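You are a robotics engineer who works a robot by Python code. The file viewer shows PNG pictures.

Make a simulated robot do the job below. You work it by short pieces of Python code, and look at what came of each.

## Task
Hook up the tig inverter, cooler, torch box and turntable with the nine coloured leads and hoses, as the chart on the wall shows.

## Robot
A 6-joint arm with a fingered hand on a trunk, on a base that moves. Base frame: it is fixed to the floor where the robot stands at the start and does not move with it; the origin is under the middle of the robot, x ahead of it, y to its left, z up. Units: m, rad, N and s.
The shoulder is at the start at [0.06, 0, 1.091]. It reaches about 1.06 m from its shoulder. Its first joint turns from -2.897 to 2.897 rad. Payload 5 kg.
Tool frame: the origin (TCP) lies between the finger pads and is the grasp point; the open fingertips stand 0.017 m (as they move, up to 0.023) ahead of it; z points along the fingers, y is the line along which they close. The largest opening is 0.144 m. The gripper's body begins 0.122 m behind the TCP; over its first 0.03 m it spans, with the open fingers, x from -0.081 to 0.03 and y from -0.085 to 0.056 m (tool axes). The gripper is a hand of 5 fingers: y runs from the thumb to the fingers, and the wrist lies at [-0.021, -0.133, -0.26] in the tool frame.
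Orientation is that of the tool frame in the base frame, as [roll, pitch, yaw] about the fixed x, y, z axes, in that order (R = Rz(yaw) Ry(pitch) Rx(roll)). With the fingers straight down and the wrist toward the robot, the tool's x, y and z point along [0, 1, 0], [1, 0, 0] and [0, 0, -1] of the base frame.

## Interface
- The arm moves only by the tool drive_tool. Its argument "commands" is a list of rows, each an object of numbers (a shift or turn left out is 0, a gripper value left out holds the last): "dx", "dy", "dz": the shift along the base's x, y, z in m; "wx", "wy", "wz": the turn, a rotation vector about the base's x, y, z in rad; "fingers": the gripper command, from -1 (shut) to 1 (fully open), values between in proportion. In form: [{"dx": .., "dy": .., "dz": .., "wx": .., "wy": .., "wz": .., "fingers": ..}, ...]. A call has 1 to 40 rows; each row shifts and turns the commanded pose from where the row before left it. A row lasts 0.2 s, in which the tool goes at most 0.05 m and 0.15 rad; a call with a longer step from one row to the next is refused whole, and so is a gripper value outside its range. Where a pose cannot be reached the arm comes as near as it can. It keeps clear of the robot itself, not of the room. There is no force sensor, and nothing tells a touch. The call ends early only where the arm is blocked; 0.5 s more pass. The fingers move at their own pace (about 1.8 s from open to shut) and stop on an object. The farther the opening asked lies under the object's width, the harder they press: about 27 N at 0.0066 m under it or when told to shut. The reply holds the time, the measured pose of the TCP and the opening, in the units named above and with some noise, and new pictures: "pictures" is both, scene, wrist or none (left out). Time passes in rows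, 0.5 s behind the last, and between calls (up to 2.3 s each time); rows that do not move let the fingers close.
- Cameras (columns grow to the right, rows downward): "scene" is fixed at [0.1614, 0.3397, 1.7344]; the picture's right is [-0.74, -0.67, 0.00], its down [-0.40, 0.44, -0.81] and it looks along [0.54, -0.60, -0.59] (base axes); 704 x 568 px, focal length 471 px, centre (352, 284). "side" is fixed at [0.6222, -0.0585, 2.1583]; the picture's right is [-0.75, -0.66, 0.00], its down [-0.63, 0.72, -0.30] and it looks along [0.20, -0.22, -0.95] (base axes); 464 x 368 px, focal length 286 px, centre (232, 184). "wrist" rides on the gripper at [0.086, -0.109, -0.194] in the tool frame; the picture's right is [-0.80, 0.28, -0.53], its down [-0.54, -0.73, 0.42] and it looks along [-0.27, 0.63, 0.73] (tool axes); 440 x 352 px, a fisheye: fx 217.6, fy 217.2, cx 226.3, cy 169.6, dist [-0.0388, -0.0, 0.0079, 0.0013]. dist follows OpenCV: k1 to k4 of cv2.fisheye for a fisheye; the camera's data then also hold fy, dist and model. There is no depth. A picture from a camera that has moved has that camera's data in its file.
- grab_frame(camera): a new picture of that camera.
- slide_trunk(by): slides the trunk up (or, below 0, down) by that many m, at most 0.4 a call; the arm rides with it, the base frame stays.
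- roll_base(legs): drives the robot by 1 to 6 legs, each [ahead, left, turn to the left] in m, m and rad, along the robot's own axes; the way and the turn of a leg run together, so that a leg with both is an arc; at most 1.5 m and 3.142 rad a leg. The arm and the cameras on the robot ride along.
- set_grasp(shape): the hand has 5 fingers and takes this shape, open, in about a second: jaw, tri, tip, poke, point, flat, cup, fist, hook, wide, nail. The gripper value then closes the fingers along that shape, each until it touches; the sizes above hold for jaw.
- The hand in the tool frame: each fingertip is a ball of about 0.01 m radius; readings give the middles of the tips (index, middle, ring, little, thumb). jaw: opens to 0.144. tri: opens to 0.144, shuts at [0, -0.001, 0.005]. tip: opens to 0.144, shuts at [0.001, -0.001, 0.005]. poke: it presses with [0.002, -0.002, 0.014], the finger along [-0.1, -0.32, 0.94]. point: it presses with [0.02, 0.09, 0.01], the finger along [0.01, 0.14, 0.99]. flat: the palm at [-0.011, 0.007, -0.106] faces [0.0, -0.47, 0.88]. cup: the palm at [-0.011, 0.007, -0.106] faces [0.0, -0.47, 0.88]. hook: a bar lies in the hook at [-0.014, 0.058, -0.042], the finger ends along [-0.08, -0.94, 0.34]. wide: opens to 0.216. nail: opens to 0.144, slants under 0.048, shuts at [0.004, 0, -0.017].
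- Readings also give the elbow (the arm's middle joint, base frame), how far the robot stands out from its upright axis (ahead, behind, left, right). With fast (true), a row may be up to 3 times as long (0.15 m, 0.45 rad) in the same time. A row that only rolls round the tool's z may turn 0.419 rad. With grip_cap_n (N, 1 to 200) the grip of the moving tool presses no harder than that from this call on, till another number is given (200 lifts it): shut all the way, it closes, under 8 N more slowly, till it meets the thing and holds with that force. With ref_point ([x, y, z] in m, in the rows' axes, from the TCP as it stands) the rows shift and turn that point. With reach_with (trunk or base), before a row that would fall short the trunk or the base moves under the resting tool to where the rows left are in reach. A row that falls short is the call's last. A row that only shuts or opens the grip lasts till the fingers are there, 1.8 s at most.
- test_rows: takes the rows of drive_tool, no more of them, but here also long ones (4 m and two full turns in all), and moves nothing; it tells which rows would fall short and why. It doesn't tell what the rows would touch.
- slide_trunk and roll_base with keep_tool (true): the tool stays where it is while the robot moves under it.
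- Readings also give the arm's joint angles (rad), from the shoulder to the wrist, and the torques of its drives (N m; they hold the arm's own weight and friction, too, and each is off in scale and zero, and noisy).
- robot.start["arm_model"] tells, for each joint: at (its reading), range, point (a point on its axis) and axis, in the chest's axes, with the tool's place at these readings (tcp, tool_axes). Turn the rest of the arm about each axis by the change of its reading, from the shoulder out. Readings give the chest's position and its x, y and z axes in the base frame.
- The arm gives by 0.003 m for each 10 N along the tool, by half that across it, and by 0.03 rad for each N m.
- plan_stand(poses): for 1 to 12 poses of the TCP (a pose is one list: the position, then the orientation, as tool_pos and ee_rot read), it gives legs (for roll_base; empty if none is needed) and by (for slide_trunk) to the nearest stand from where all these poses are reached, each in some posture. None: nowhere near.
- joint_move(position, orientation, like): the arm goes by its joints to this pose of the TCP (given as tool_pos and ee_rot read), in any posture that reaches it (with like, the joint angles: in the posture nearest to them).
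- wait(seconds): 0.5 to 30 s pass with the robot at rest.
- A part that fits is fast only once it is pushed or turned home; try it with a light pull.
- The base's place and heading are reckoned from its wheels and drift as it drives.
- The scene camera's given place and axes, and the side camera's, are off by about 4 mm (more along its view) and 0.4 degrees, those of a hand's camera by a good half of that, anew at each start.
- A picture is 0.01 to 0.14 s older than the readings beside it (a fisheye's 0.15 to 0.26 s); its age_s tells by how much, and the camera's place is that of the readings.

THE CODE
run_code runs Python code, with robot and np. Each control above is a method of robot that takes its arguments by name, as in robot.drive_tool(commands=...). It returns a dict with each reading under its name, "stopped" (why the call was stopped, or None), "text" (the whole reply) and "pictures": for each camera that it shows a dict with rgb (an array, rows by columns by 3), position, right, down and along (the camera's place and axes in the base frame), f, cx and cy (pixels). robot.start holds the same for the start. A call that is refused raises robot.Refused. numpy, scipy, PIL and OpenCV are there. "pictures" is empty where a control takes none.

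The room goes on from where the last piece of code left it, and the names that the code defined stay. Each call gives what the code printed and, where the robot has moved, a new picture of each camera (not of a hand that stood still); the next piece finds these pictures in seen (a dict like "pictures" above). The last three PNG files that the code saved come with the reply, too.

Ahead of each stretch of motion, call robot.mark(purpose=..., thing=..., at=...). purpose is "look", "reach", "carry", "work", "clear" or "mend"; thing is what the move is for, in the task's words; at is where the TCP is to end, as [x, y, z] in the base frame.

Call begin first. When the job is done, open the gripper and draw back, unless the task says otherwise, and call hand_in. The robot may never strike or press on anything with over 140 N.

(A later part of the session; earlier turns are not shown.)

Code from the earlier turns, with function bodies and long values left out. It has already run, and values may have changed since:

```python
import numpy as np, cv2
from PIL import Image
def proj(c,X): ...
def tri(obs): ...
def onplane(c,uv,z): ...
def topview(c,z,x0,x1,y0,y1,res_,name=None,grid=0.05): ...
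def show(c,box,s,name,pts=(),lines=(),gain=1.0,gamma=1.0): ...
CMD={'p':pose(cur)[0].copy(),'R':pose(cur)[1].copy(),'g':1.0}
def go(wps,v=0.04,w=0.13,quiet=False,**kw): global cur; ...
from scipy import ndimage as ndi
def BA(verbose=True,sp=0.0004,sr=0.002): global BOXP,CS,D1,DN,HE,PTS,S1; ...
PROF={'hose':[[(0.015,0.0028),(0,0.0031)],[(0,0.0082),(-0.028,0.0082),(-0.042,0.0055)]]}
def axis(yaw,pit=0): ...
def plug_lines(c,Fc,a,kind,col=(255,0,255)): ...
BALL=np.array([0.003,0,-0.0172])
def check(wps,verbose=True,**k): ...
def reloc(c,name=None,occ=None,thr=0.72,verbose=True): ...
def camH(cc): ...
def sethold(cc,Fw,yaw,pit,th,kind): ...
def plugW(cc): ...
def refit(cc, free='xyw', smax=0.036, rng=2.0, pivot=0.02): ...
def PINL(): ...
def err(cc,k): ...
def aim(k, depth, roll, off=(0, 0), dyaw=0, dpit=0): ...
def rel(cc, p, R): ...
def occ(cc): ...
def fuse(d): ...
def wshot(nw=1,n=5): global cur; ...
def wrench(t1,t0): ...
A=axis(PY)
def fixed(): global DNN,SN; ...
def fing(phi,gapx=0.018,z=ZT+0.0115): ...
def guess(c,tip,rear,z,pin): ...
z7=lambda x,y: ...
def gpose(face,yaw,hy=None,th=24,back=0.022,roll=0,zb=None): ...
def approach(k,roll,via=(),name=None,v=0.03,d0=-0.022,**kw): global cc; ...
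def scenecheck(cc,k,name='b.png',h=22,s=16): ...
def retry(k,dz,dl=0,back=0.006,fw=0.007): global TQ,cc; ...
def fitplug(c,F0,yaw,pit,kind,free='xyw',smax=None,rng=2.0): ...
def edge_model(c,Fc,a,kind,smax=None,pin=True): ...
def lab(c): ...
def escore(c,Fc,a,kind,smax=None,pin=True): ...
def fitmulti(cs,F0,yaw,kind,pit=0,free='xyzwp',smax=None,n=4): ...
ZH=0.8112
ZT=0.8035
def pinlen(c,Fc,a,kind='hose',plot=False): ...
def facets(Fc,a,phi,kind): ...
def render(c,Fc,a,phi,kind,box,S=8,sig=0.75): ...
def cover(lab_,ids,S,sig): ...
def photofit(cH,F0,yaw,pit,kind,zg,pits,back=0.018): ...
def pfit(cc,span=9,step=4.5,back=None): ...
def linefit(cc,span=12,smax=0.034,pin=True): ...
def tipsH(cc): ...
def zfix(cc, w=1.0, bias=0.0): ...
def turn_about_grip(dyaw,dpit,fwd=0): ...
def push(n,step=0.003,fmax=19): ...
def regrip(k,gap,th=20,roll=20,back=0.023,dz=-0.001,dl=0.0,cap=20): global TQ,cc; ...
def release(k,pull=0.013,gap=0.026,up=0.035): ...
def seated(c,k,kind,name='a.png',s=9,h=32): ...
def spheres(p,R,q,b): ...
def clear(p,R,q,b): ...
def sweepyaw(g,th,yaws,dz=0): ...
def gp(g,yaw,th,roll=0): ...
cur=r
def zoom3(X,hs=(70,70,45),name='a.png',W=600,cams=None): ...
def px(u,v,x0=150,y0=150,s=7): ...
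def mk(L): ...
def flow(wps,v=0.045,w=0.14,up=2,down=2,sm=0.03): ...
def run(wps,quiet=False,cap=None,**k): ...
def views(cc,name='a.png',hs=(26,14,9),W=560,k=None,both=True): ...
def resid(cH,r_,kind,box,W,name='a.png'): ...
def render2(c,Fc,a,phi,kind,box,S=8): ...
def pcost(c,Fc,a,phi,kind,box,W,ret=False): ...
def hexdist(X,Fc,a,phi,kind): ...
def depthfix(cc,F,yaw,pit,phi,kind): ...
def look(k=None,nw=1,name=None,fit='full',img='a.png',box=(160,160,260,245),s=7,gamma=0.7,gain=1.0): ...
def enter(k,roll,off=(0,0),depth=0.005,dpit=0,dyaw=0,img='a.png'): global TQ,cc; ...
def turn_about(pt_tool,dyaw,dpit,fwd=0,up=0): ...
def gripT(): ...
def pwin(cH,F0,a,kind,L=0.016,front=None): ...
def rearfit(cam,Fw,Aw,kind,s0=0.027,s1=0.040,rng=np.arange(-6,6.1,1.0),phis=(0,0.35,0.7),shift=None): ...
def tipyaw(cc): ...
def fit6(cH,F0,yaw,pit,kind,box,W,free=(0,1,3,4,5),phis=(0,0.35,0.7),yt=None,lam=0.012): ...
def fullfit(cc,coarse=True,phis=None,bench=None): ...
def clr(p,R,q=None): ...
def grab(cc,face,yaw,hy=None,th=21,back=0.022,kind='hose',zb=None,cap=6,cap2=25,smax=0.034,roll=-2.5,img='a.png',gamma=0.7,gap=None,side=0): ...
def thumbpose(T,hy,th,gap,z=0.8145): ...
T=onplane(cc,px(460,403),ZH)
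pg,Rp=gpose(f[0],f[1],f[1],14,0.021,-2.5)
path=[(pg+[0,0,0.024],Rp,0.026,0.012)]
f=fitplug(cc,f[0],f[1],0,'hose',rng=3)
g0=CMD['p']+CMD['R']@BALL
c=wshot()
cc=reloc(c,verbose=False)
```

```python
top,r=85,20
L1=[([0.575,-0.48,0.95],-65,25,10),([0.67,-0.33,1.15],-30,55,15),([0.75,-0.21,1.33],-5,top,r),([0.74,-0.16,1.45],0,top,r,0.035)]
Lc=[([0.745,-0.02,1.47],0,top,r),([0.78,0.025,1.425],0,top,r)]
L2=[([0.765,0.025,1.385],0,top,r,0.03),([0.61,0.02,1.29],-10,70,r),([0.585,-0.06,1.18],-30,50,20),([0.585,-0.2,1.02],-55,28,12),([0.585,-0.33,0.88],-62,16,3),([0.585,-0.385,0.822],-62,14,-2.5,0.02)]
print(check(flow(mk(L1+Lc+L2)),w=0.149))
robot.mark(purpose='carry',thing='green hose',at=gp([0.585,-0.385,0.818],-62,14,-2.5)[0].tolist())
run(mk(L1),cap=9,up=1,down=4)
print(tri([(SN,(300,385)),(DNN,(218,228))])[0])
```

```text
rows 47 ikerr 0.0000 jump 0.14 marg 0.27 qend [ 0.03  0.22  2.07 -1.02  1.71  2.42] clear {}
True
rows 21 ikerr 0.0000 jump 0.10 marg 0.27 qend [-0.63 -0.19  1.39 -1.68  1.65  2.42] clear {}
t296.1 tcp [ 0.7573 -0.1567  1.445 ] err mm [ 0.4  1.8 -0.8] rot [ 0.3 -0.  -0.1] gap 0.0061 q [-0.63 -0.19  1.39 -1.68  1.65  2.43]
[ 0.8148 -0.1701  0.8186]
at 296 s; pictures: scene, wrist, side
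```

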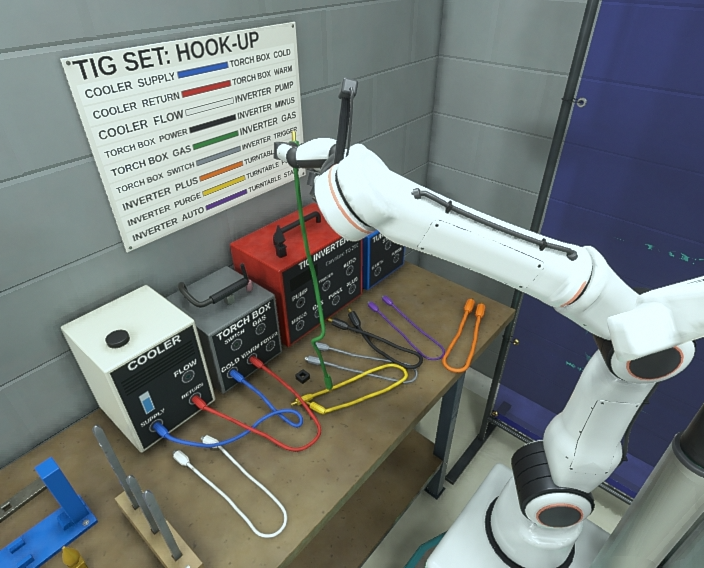

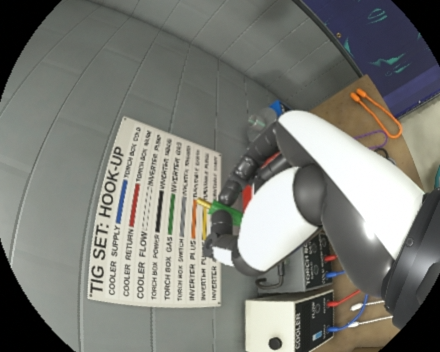

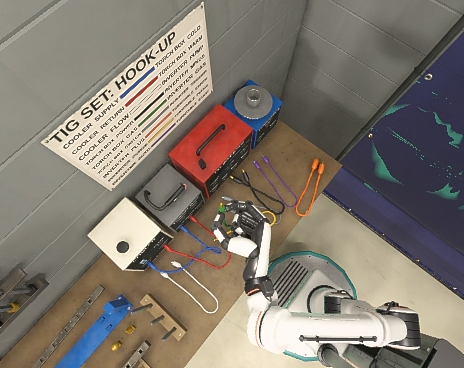

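```python
print([onplane(SN,(329,390),z) for z in (0.86,0.88,0.9)])
Lc=[([0.75,-0.02,1.465],0,top,r),([0.775,0.03,1.43],0,top,r)]
run(mk(Lc),up=6,down=6)
for i in range(3):
    a=robot.grab_frame(camera='scene')['pictures']['scene']; Image.fromarray(a['rgb']).crop((160,330,340,480)).resize((900,750),Image.BICUBIC).save('abc'[i]+'.png')
print(proj(SN,np.array([[0.775,0.03,0.845],[0.775,0.03,0.805]]))-[160,330])
```

```text
[array([ 0.7229, -0.1827,  0.86  ]), array([ 0.7103, -0.1708,  0.88  ]), array([ 0.6977, -0.1589,  0.9   ])]
rows 11 ikerr 0.0000 jump 0.12 marg 0.58 qend [-0.9   0.27  0.91 -1.94  1.97  2.34] clear {}
t301.5 tcp [0.7937 0.0334 1.4238] err mm [ 1.8  1.9 -2. ] rot [0.2 0.1 0.1] gap 0.0061 q [-0.9   0.28  0.9  -1.93  1.97  2.34]
[[ 84.4755 108.2194]
 [ 86.9875 119.0552]]
at 303 s; pictures: scene, wrist, side, a.png, b.png, c.png
```

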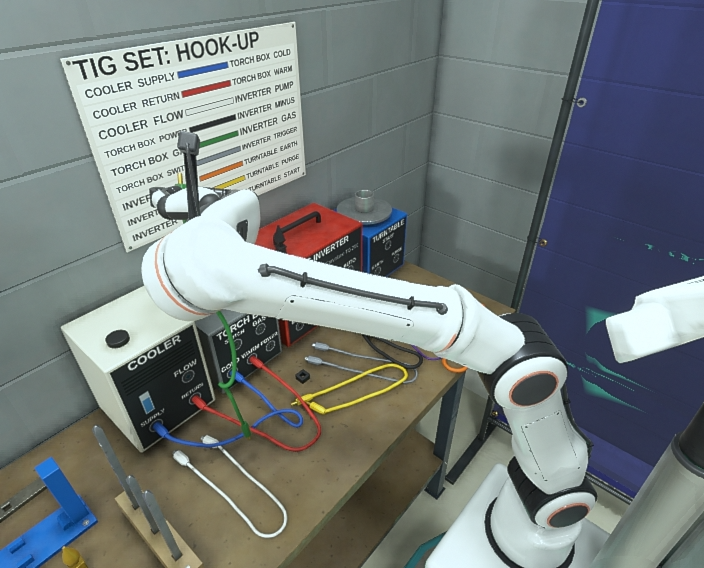

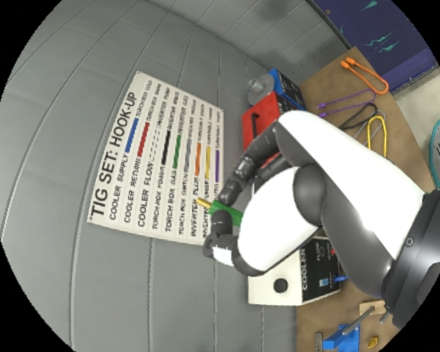

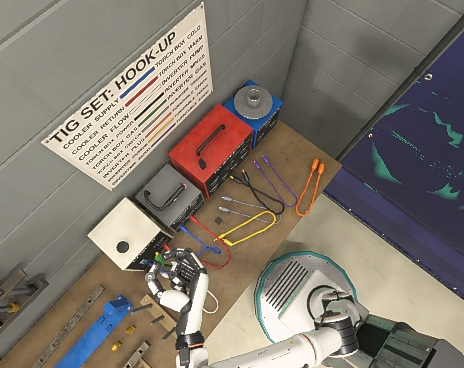

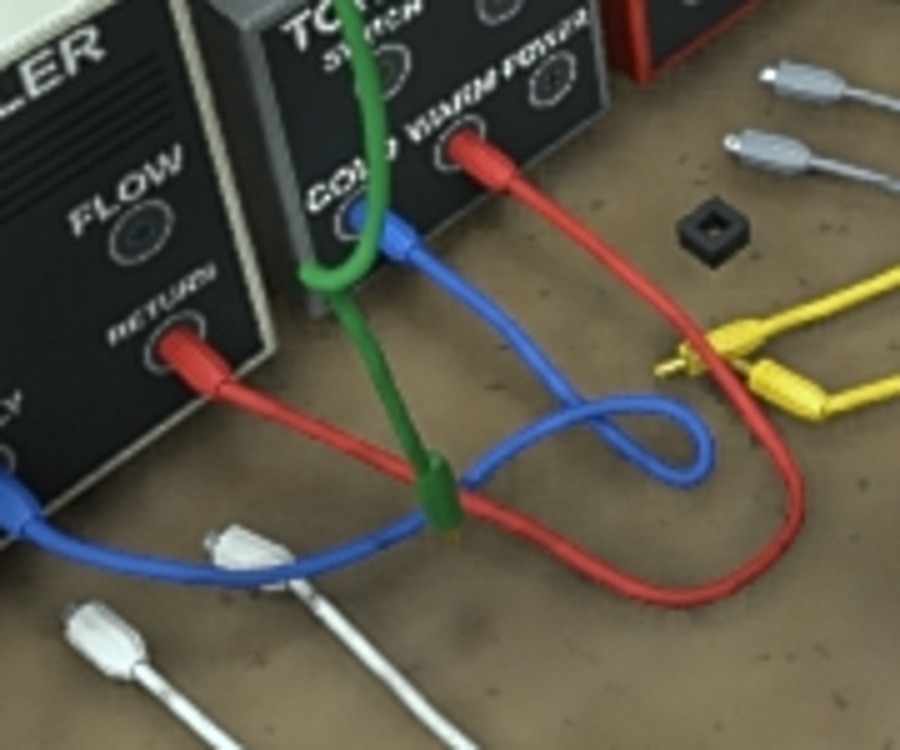

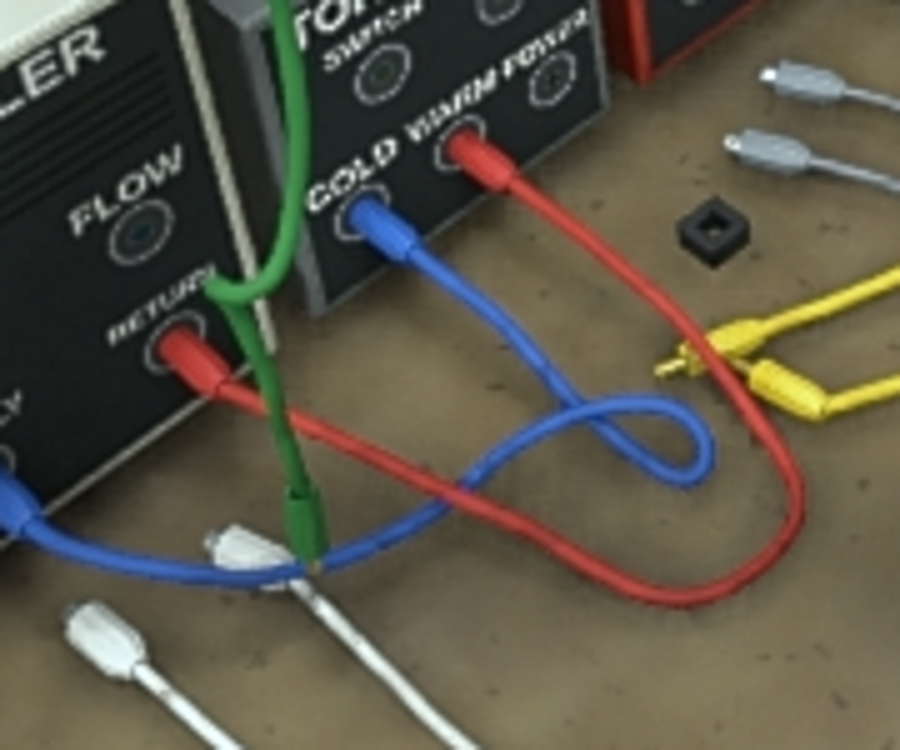

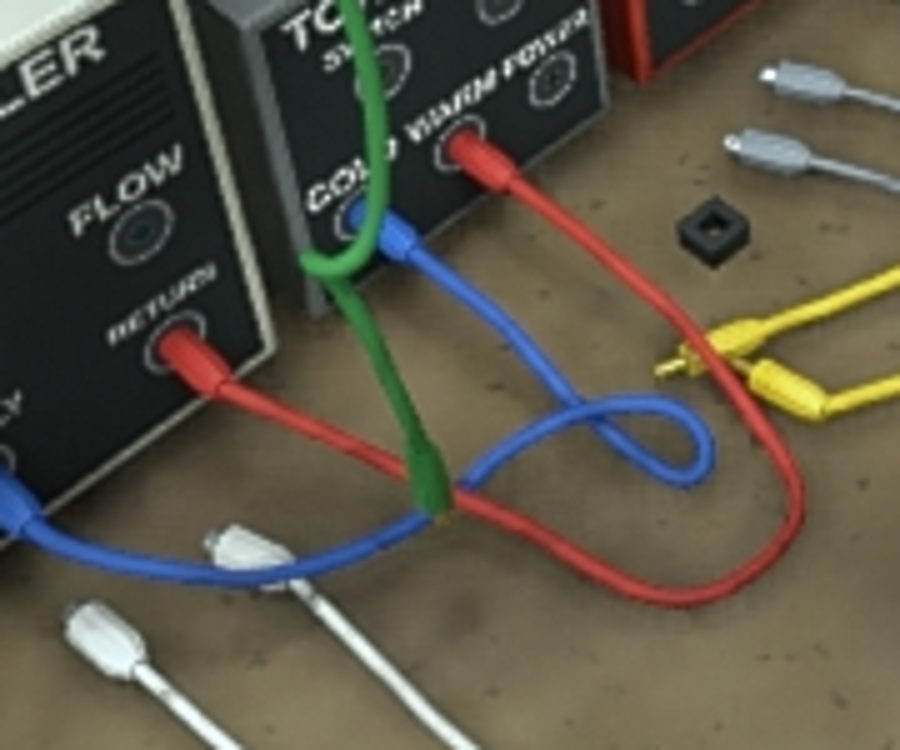

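```python
print(onplane(SN,(237,439.6),0.87))
L2=[([0.765,0.012,1.37],0,top,r,0.03),([0.70,0.012,1.335],0,80,r,0.035),([0.595,0.005,1.265],-10,68,r,0.035),([0.585,-0.07,1.16],-30,48,20),([0.59,-0.2,1.02],-55,28,12),([0.59,-0.33,0.885],-62,16,3),([0.587,-0.385,0.8205],-62,12,-2.5,0.02)]
run(mk(L2),up=1,down=2)
c=wshot(); cc=reloc(c,verbose=False); fixed(); print(c['gap'])
topview(SN,ZT+0.005,0.5,1.0,-0.6,0.3,0.0008,'b.png');
show(cc,(150,150,290,280),7,'a.png',gamma=0.7);
```

```text
[0.7672 0.0513 0.87  ]
rows 26 ikerr 0.0000 jump 0.16 marg 0.39 qend [ 0.05  0.23  2.06 -1.01  1.71  2.37] clear {}
t311.8 tcp [ 0.5886 -0.383   0.8005] err mm [ 2.   2.9 -2.6] rot [ 0.4 -0.3 -0.1] gap 0.0062 q [ 0.04  0.23  2.05 -1.    1.71  2.38]
0.0062
at 312 s; pictures: scene, wrist, side, b.png, a.png
```

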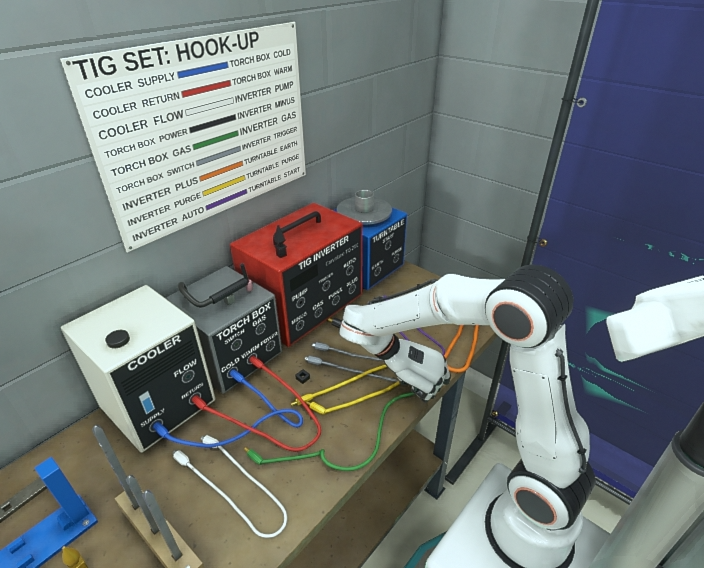

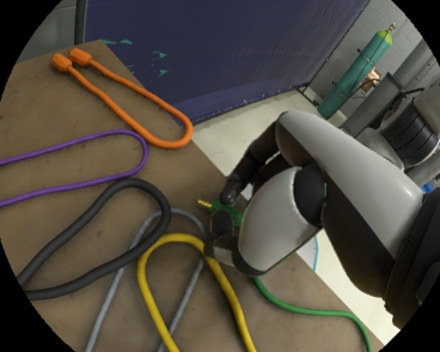

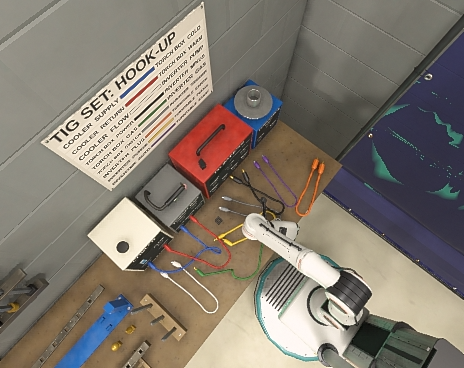

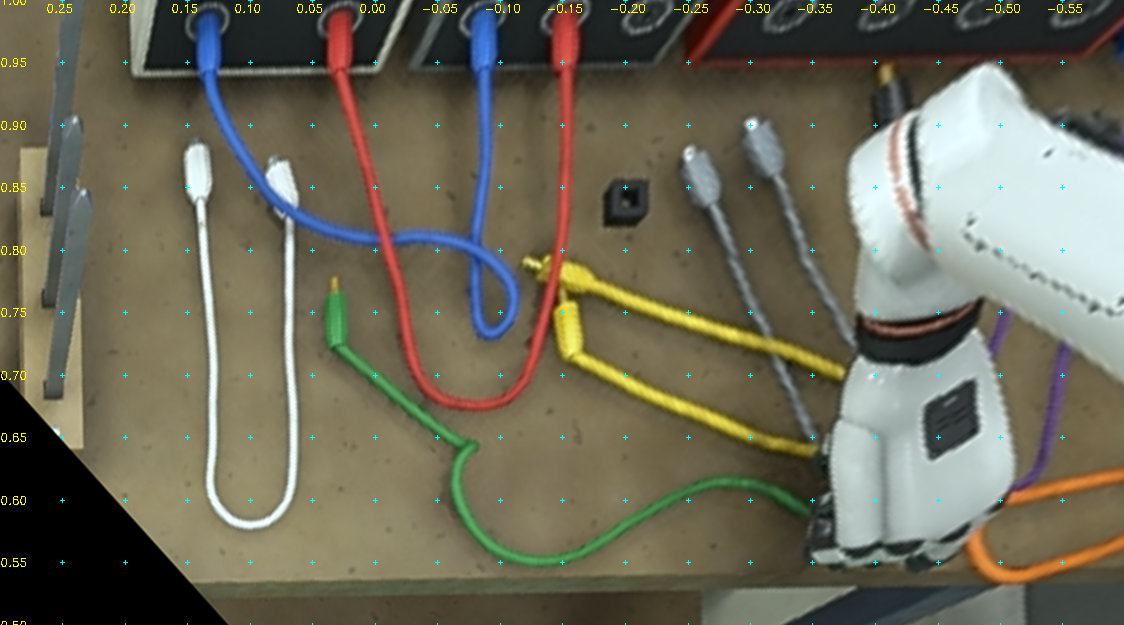

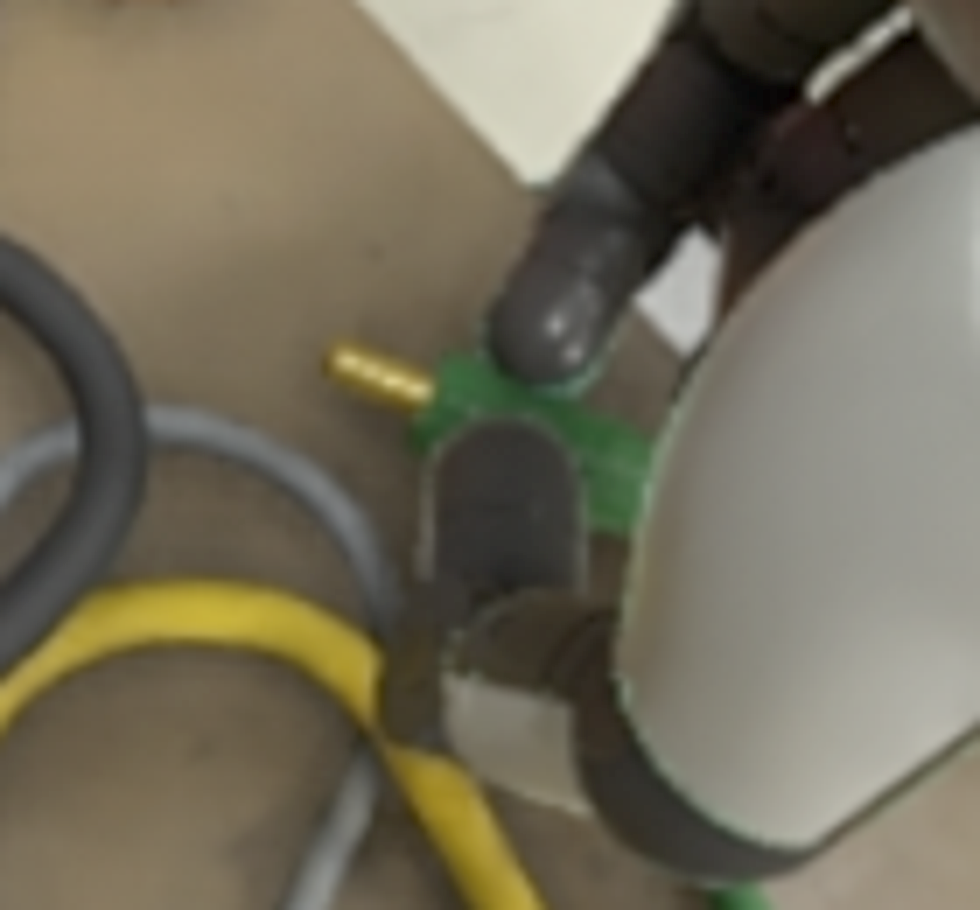

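```python
robot.mark(purpose='clear',thing='green hose',at=(CMD['p']+[0,0,0.035]).tolist())
go([(None,None,0.022)],quiet=True)
PROF['gas']=[[(0.015,0.0033),(0,0.0035)],[(0,0.0095),(-0.028,0.0095),(-0.042,0.0062)]]
fy=fitmulti([SN,DNN],np.array([0.756,-0.152,0.8125]),10,'gas',free='xyw'); print(fy)
pg,Rp=gpose(fy[0],fy[1],fy[1]-4,20,0.021,-2.5)
robot.mark(purpose='reach',thing='yellow hose plug',at=pg.tolist())
run([(CMD['p']+[0.003,0.003,0.035],None,0.024,0.025),gp([0.68,-0.24,0.885],-15,17,0)+(0.026,),(pg+[0,-0.004,0.04],Rp,0.026,0.03)],up=1)
c=wshot(); cc=reloc(c)
show(cc,(150,150,290,280),7,'b.png',gamma=0.9);
```

```text
(array([ 0.7526, -0.1495,  0.8125]), np.float64(8.82187499073568), 0.0, np.float64(7.568219356940768))
rows 13 ikerr 0.0000 jump 0.07 marg 0.48 qend [-0.49  0.18  2.08 -1.25  1.3   2.24] clear {}
t317.6 tcp [ 0.7376 -0.1564  0.8326] err mm [ 2.7  0.8 -1.4] rot [ 0.1  0.2 -0. ] gap 0.0258 q [-0.49  0.18  2.06 -1.24  1.3   2.23]
reloc [ 0.5  0.4  0.9  0.7 -1.2 -1.1] POWER:0.97(0.1,0.1) TGAS:0.97(0.1,0.1) MINUS:0.94(-0.0,-0.1) IGAS:0.94(-0.1,-0.0) IPURGE:0.85(-0.1,-0.1) PLUS:0.77(-0.1,0.1) PUMP:0.97(0.0,-0.0) TRIGGER:0.94(0.1,-0.0) AUTO:0.88(-0.1,-0.0) EARTH:0.77(0.3,0.0) START:0.79(-0.2,-0.0)
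at 318 s; pictures: scene, wrist, side, b.png
```

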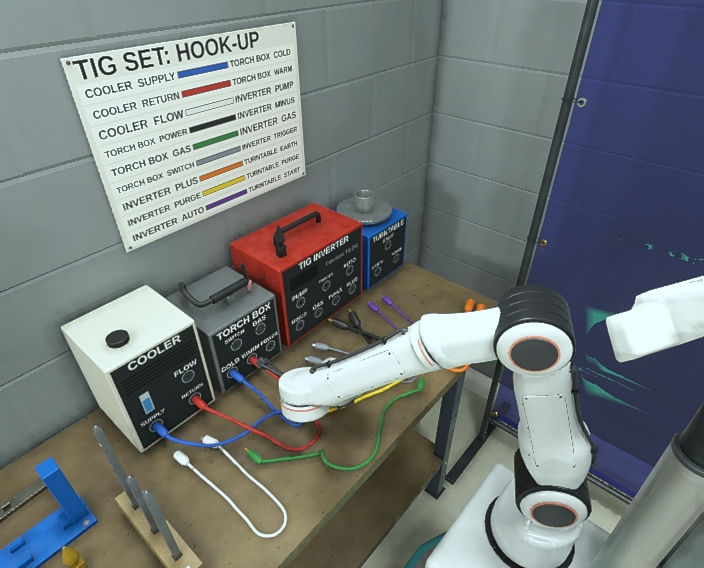

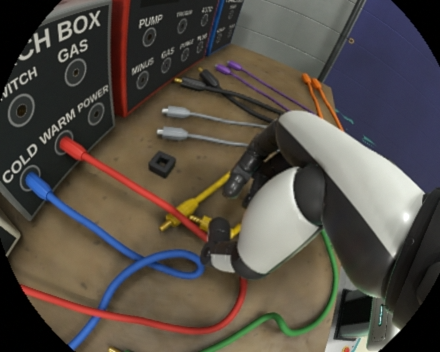

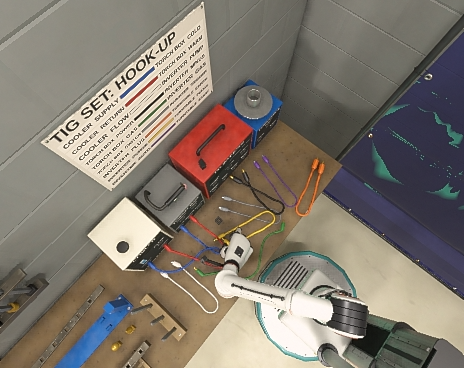

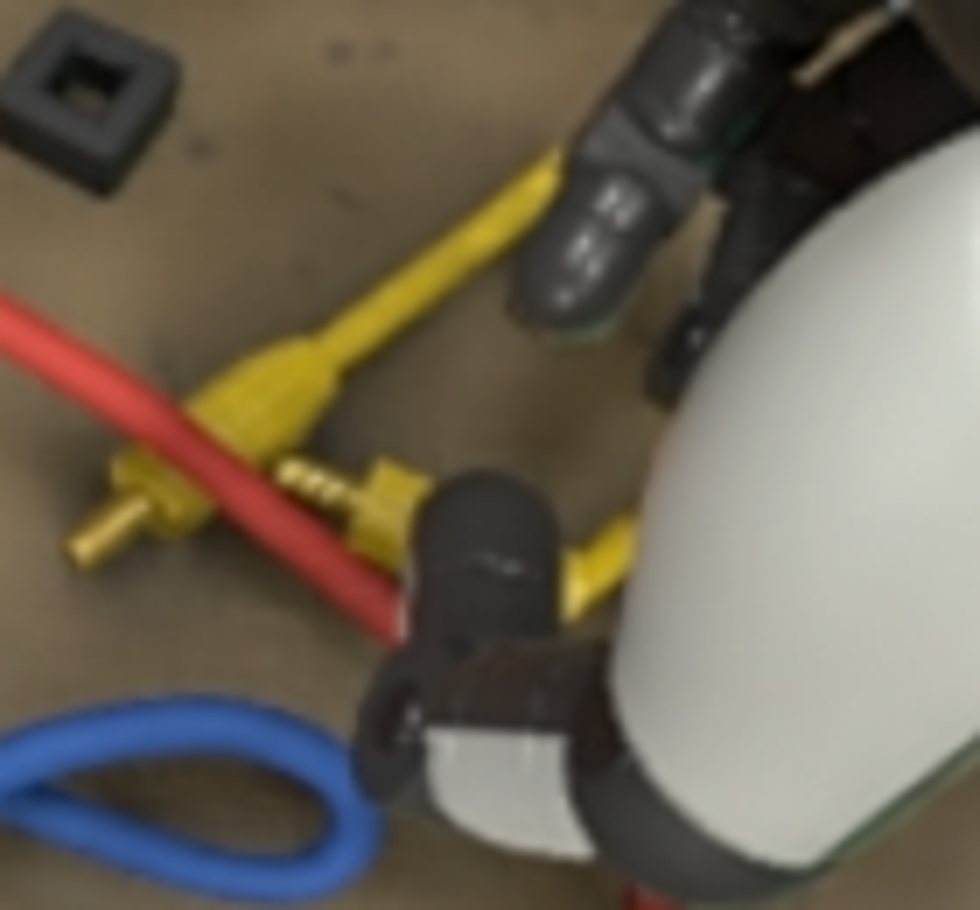

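```python
ZY=ZT+0.0088
F1,w1=guess(cc,px(73,555),px(325,360),ZY,0.0156); f1=fitplug(cc,F1,w1,0,'gas',rng=2); print(F1,w1,f1)
F2,w2=guess(cc,px(280,466),px(570,592),ZY,0.0156); f=fitplug(cc,F2,w2,0,'gas',smax=0.01,rng=1.5); print(F2,w2,f)
show(cc,(155,185,245,245),11,'b.png',lines=plug_lines(cc,f[0],axis(f[1]),'gas')+plug_lines(cc,f1[0],axis(f1[1]),'gas'),gamma=0.9)
for uv in (px(390,620),px(300,545)):
    print([onplane(cc,uv,z).round(3).tolist() for z in (0.81,0.82,0.83)])
# red centre line in the last scene picture
I=SN['rgb'].astype(float); red=np.clip(I[...,0]-I[...,1]-40,0,None)
for uv in (px(390,620),px(300,545)):
    zs=np.arange(0.805,0.86,0.001); P=np.array([onplane(cc,uv,z) for z in zs]); u=proj(SN,P); v=ndi.map_coordinates(red,[u[:,1]-.5,u[:,0]-.5],order=1); print((P*v[:,None]).sum(0)/v.sum())
```

```text
[ 0.7852 -0.1311  0.8123] 69.84723019804392 (array([ 0.7853, -0.1312,  0.8123]), np.float64(69.27093099985267), 0.0, np.float64(4.714531841995402))
[ 0.7529 -0.1487  0.8123] 2.2137317010493063 (array([ 0.7533, -0.1471,  0.8123]), np.float64(4.065048600165396), 0.0, np.float64(5.401302706994826))
[[0.741, -0.133, 0.81], [0.741, -0.128, 0.82], [0.741, -0.124, 0.83]]
[[0.76, -0.138, 0.81], [0.759, -0.133, 0.82], [0.758, -0.129, 0.83]]
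[ 0.7409 -0.1247  0.8294]
[ 0.758  -0.1289  0.8304]
at 318 s; pictures: b.png
```

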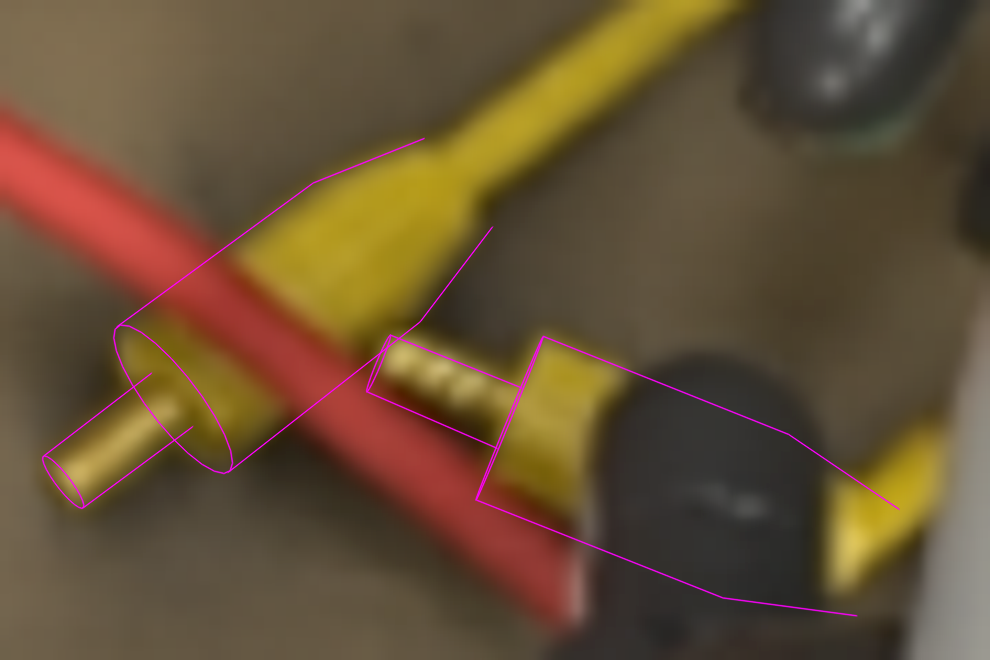

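```python
F2,w2=guess(cc,px(280,466),px(570,592),ZH,0.0156); f=fitplug(cc,F2,w2+2,0,'hose',smax=0.01,rng=1.5); print(f)
pg,Rp=gpose(f[0],f[1],3,20,0.021,-2.5,0.8105); t0=cc['tq']
path=[rel(cc,pg+[0,-0.016,0.030],Rp)+(0.022,0.012),rel(cc,pg+[0,-0.014,0.0195],Rp)+(None,0.008),rel(cc,pg+[0,-0.003,0.0165],Rp)+(None,0.008),rel(cc,pg+[0,-0.002,0.006],Rp)+(None,0.006)]
assert check(path); go(path,quiet=True)
c=wshot(); cc=reloc(c,verbose=False); print(cc['tp']+cc['tips'][[0,4]]@cc['tR'].T)
show(cc,(150,150,290,280),7,'b.png',gamma=0.9);
```

```text
(array([ 0.7535, -0.1493,  0.8112]), np.float64(4.003924921728851), 0.0, np.float64(6.143222763411639))
rows 8 ikerr 0.0000 jump 0.03 marg 0.47 qend [-0.5   0.25  2.09 -1.26  1.27  2.35] clear {}
[[ 0.7338 -0.1724  0.8175]
 [ 0.7305 -0.1287  0.8174]]
at 320 s; pictures: scene, wrist, side, b.png
```

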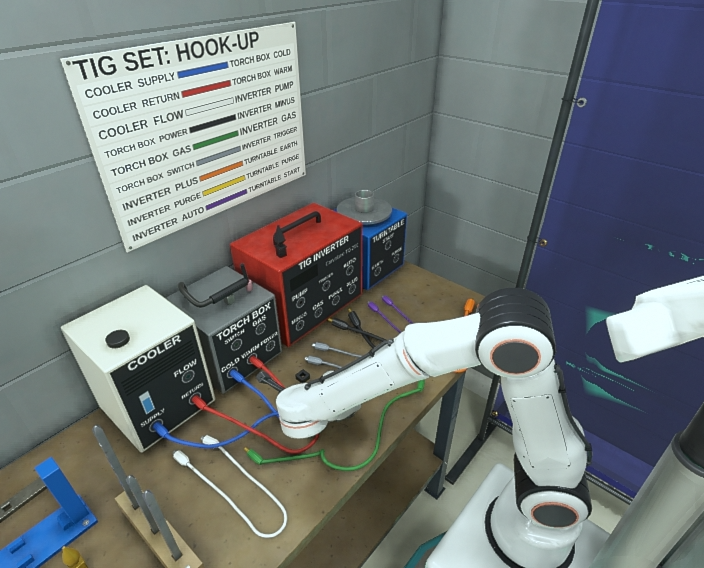

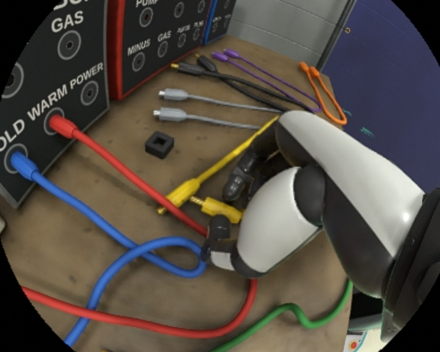

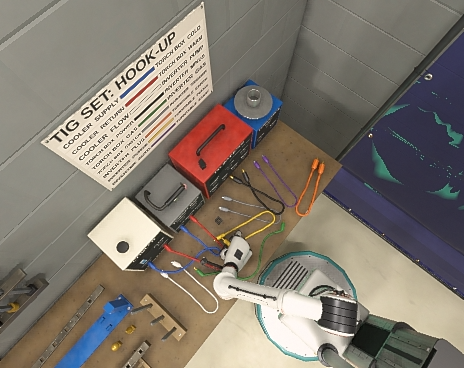

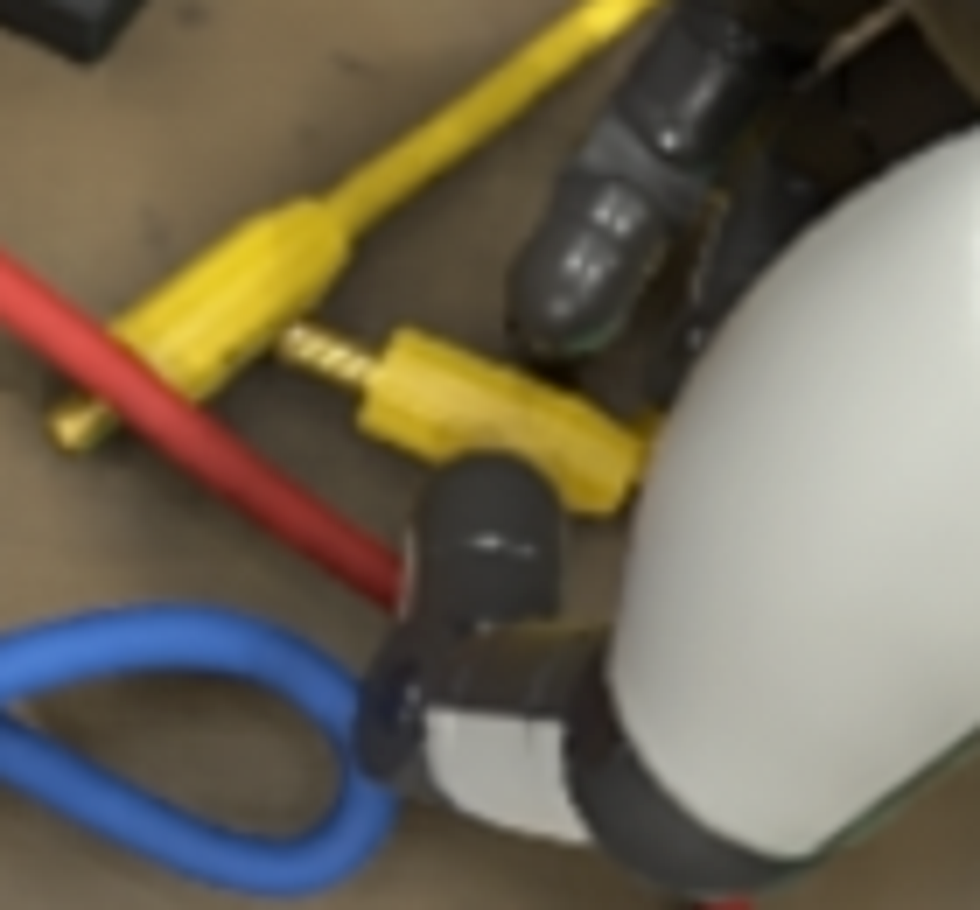

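```python
f=fitplug(cc,f[0],0,0,'hose',rng=2.5); print(f)
cc=grab(cc,f[0],f[1],f[1]-2,20,0.022,roll=-2.5,side=-0.001,gamma=0.9)
```

```text
(array([ 0.7538, -0.1489,  0.8112]), np.float64(1.995055257943465), 0.0, np.float64(6.365860312219359))
down [-3.7  2.5 11.3] tips [[0.7325, -0.1725, 0.8146], [0.7292, -0.1282, 0.8143]]
gap 0.0094 0.0063
bench: dz bias -1.5 dyaw -3.1
bench: dz bias -1.5 dyaw -3.1
fit 9.79 F [19.7  6.1 13.6] yaw 3.5 (tips 6.6) pit -0.3 phi 19 contact [7.4 7.6] back 21.4 sink 4.2
at 324 s; pictures: scene, wrist, side, a.png
```

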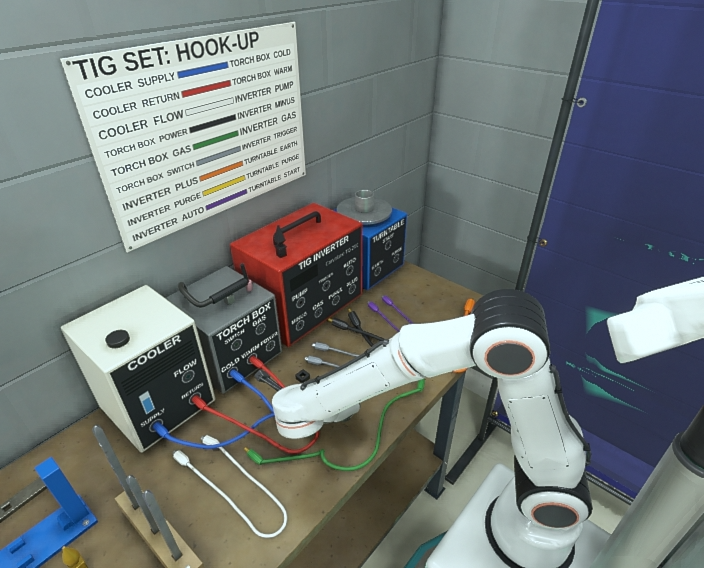

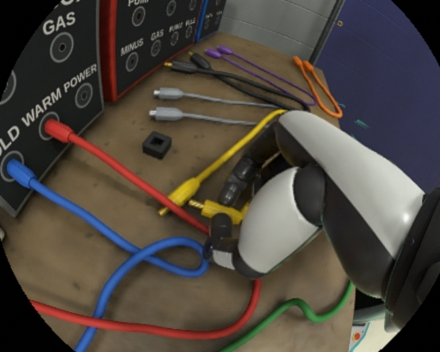

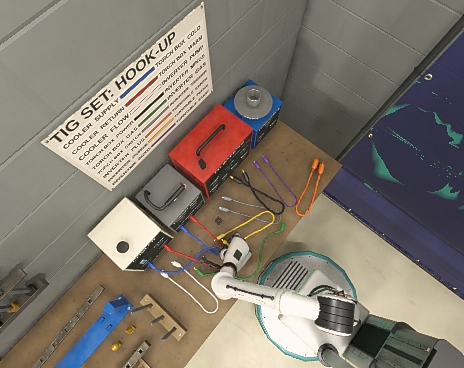

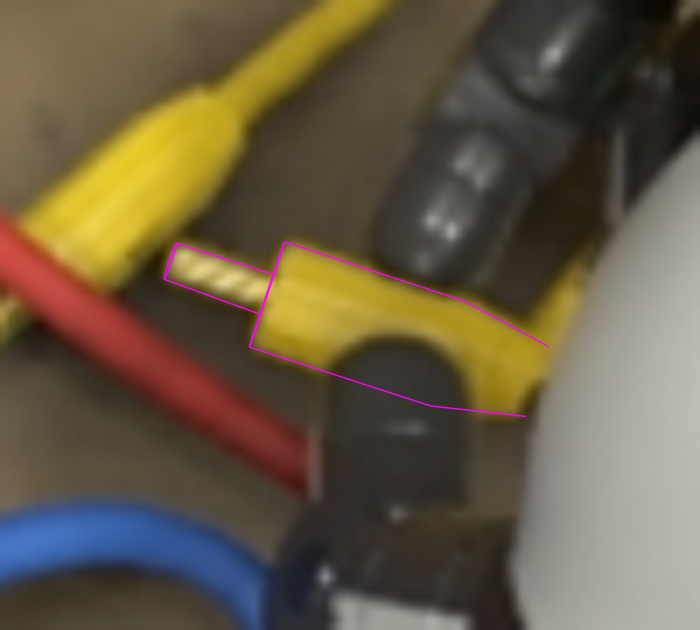

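```python
k='TPURGE'; g0=CMD['p']+CMD['R']@BALL; top,r=85,20
L1=[(g0+[-0.002,-0.004,0.025],0,20,0,0.012),([0.715,-0.2,0.95],0,30,8),([0.71,-0.27,1.15],0,55,15),([0.745,-0.25,1.33],0,top,r),([0.76,-0.28,1.455],0,top,r,0.035)]
Lc=[([0.80,-0.52,1.47],0,top,r),([0.85,-0.66,1.43],0,top,r)]
L2=[([0.85,-0.66,1.385],0,top,r,0.03),([0.78,-0.66,1.335],0,80,r,0.035),([0.655,-0.665,1.225],0,62,15),([0.635,-0.705,1.16],0,52,12),([0.68,-0.735,1.10],0,42,10),([0.82,-0.738,0.945],0,24,8),([0.87,-0.738,0.88],1,18,8)]
print(check(flow(mk(L1+Lc+L2)),w=0.149))
for r_ in (0,8,16): print(r_,clr(*gp(PTS[k]-A*0.016,1,18,r_),np.array([0.6,0.9,0,1.0,-0.3,1.2,1.0]))[1:])
```

```text
rows 47 ikerr 0.0000 jump 0.17 marg 0.30 qend [ 0.64  0.75  1.07 -0.59  0.95  0.96] clear {}
True
0 (np.float64(2.6978759668209293e-08), 'knuckle-tt', 15)
8 (np.float64(1.7035640210936823e-09), 'thumb-tt', 15)
16 (np.float64(4.982497324861371e-05), 'thumb-tt', 15)
at 324 s; pictures: none, as the robot has not moved
```

```python
robot.mark(purpose='carry',thing='yellow hose plug',at=gp([0.87,-0.738,0.88],1,18,8)[0].tolist())
run(mk(L1),cap=9,up=1,down=4)
```

```text
rows 21 ikerr 0.0000 jump 0.12 marg 0.30 qend [-0.27 -0.28  1.45 -1.34  1.28  2.37] clear {}
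t328.7 tcp [ 0.7791 -0.2789  1.449 ] err mm [ 2.2 -0.4 -1.8] rot [0.2 0.2 0.2] gap 0.0035 q [-0.26 -0.27  1.45 -1.34  1.28  2.37]
at 329 s; pictures: scene, wrist, side
```

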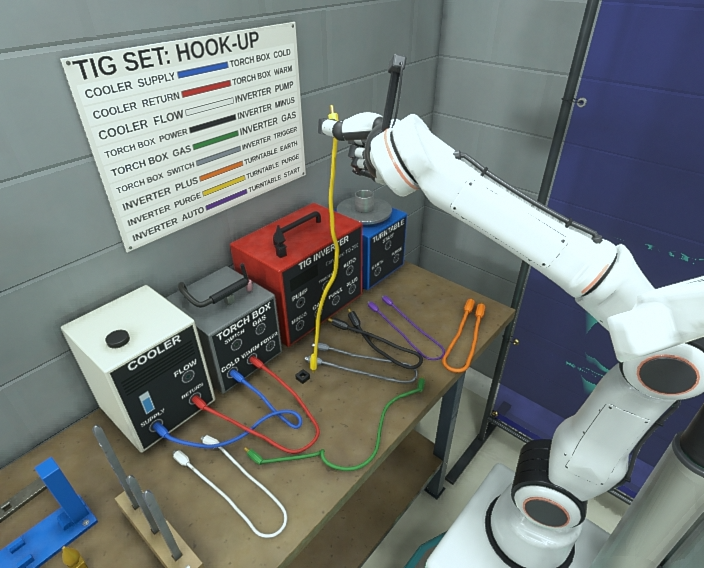

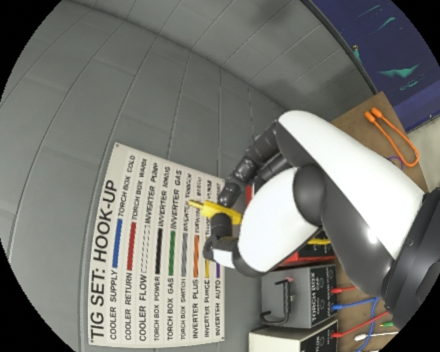

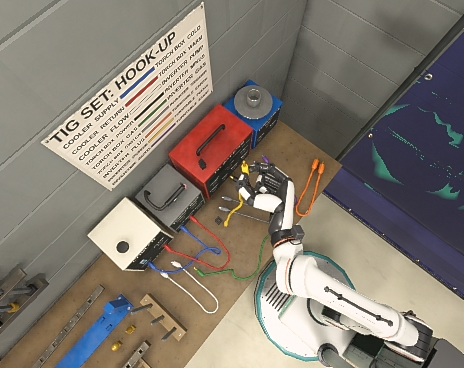

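```python
L2=[([0.85,-0.655,1.385],0,top,r,0.03),([0.78,-0.655,1.335],0,80,r,0.035),([0.66,-0.66,1.225],0,62,15),([0.645,-0.705,1.15],0,52,12),([0.69,-0.74,1.07],0,42,8),([0.83,-0.745,0.89],0,22,2),([0.865,-0.745,0.8225],0,19,-2.5,0.02)]
assert check(flow(mk(Lc+L2)),w=0.149)
run(mk(Lc),up=6,down=6,cap=7,quiet=True); print(cur['finger_gap'])
run(mk(L2),up=1,down=2)
c=wshot(); cc=reloc(c); fixed()
topview(DNN,ZT+0.005,0.5,1.0,-0.85,0.3,0.0008,'b.png');
show(cc,(150,150,290,280),7,'a.png',gamma=0.8);
```

```text
rows 32 ikerr 0.0000 jump 0.17 marg 0.64 qend [ 0.6   0.74  1.3  -0.94  0.67  1.45] clear {}
0.0035
rows 23 ikerr 0.0000 jump 0.17 marg 0.81 qend [ 0.6   0.73  1.3  -0.94  0.67  1.45] clear {}
t341.2 tcp [ 0.869  -0.7426  0.804 ] err mm [ 1.2  3.2 -1.3] rot [ 0.1 -0.  -0. ] gap 0.0035 q [ 0.6   0.73  1.31 -0.94  0.67  1.46]
reloc [ 0.8  1.3 -0.2  0.1  0.8 -0.8] EARTH:0.96(0.1,0.0) TPURGE:0.94(-0.0,-0.1)
at 342 s; pictures: scene, wrist, side, b.png, a.png
```

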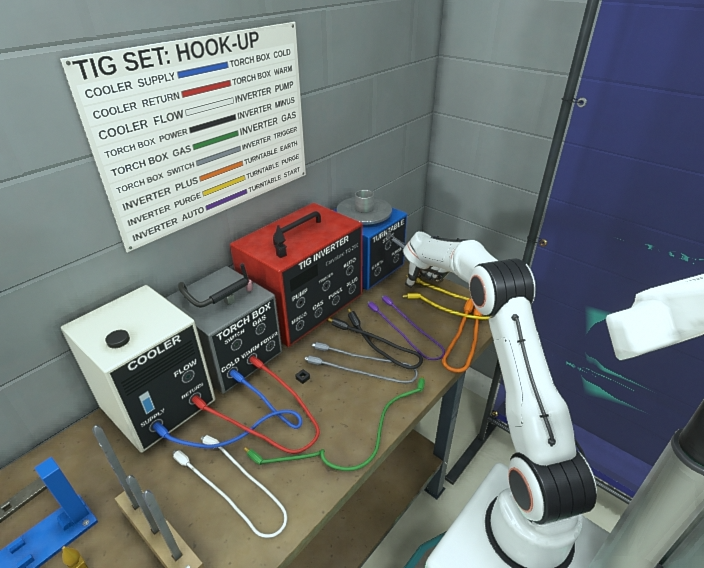

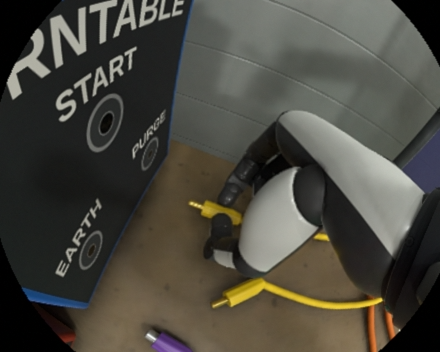

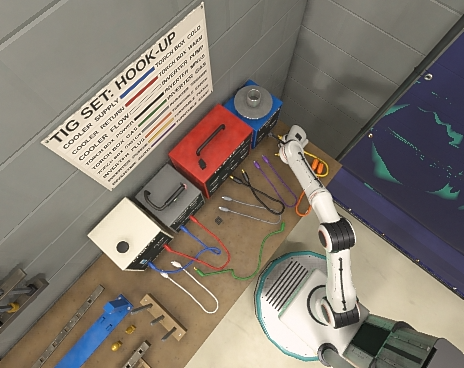

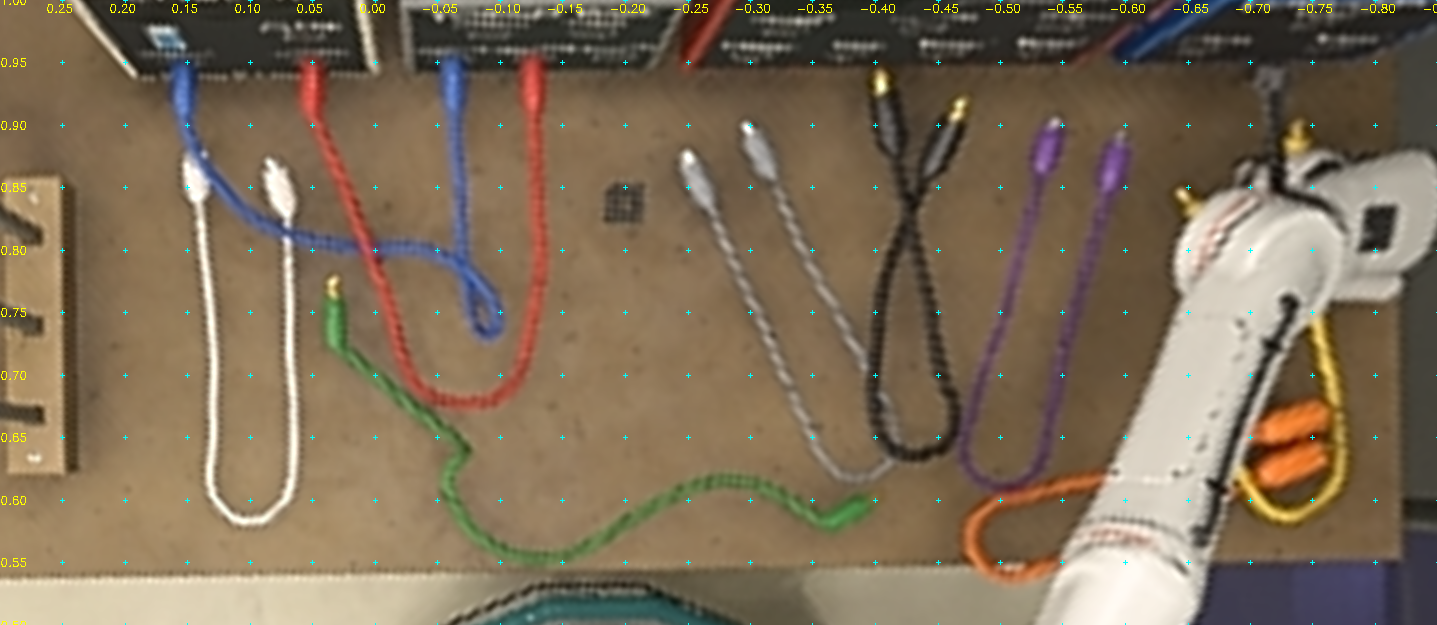

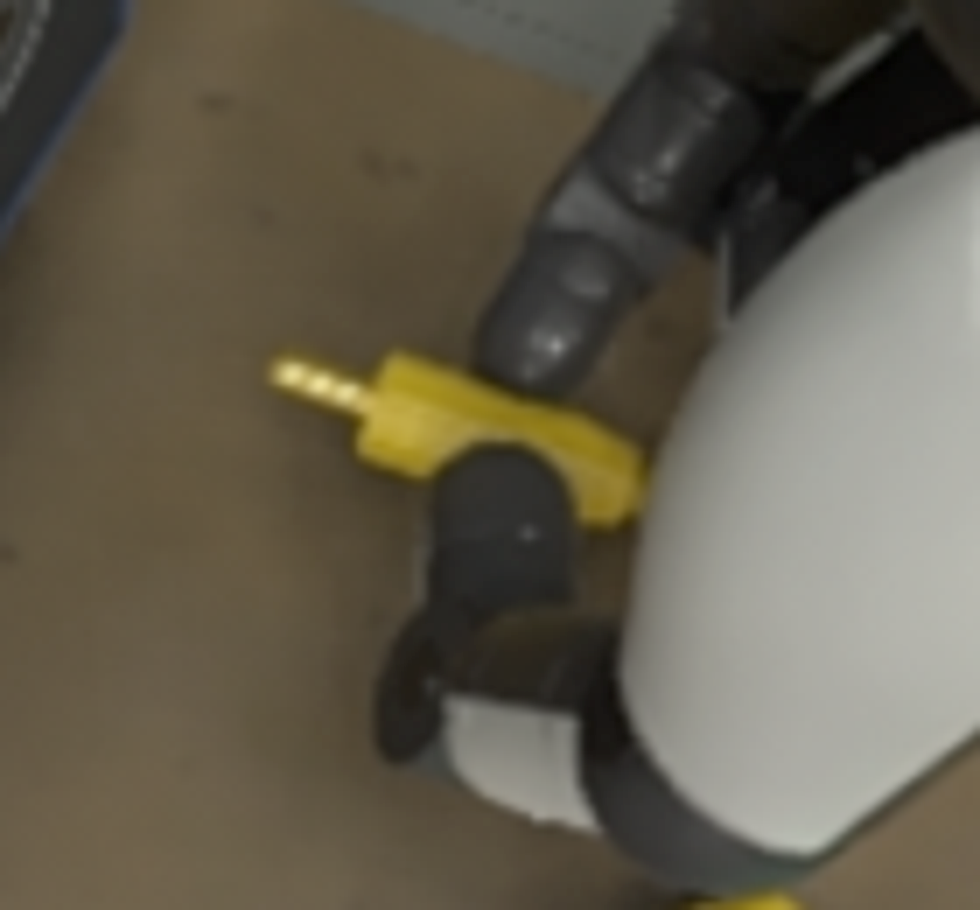

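```python
robot.mark(purpose='reach',thing='yellow hose plug',at=(CMD['p']-[0,0,0.009]).tolist())
go([(None,None,0.021)],quiet=True)
c=wshot(); cc=reloc(c,verbose=False)
g=cc['tp']+cc['tR']@BALL; F0=np.array([g[0]+0.021,g[1]+0.003,ZH])
f=max([fitplug(cc,F0,w,0,'hose',rng=3) for w in(-6,3,12)],key=lambda f:f[3]); print(f,g)
show(cc,(150,150,290,280),7,'b.png',lines=plug_lines(cc,f[0],axis(f[1]),'hose'),gamma=0.8);
```

```text
(array([ 0.8886, -0.7332,  0.8112]), np.float64(2.7529847464241506), 0.0, np.float64(5.446818983287012)) [ 0.8666 -0.7405  0.8206]
at 344 s; pictures: scene, wrist, side, b.png
```

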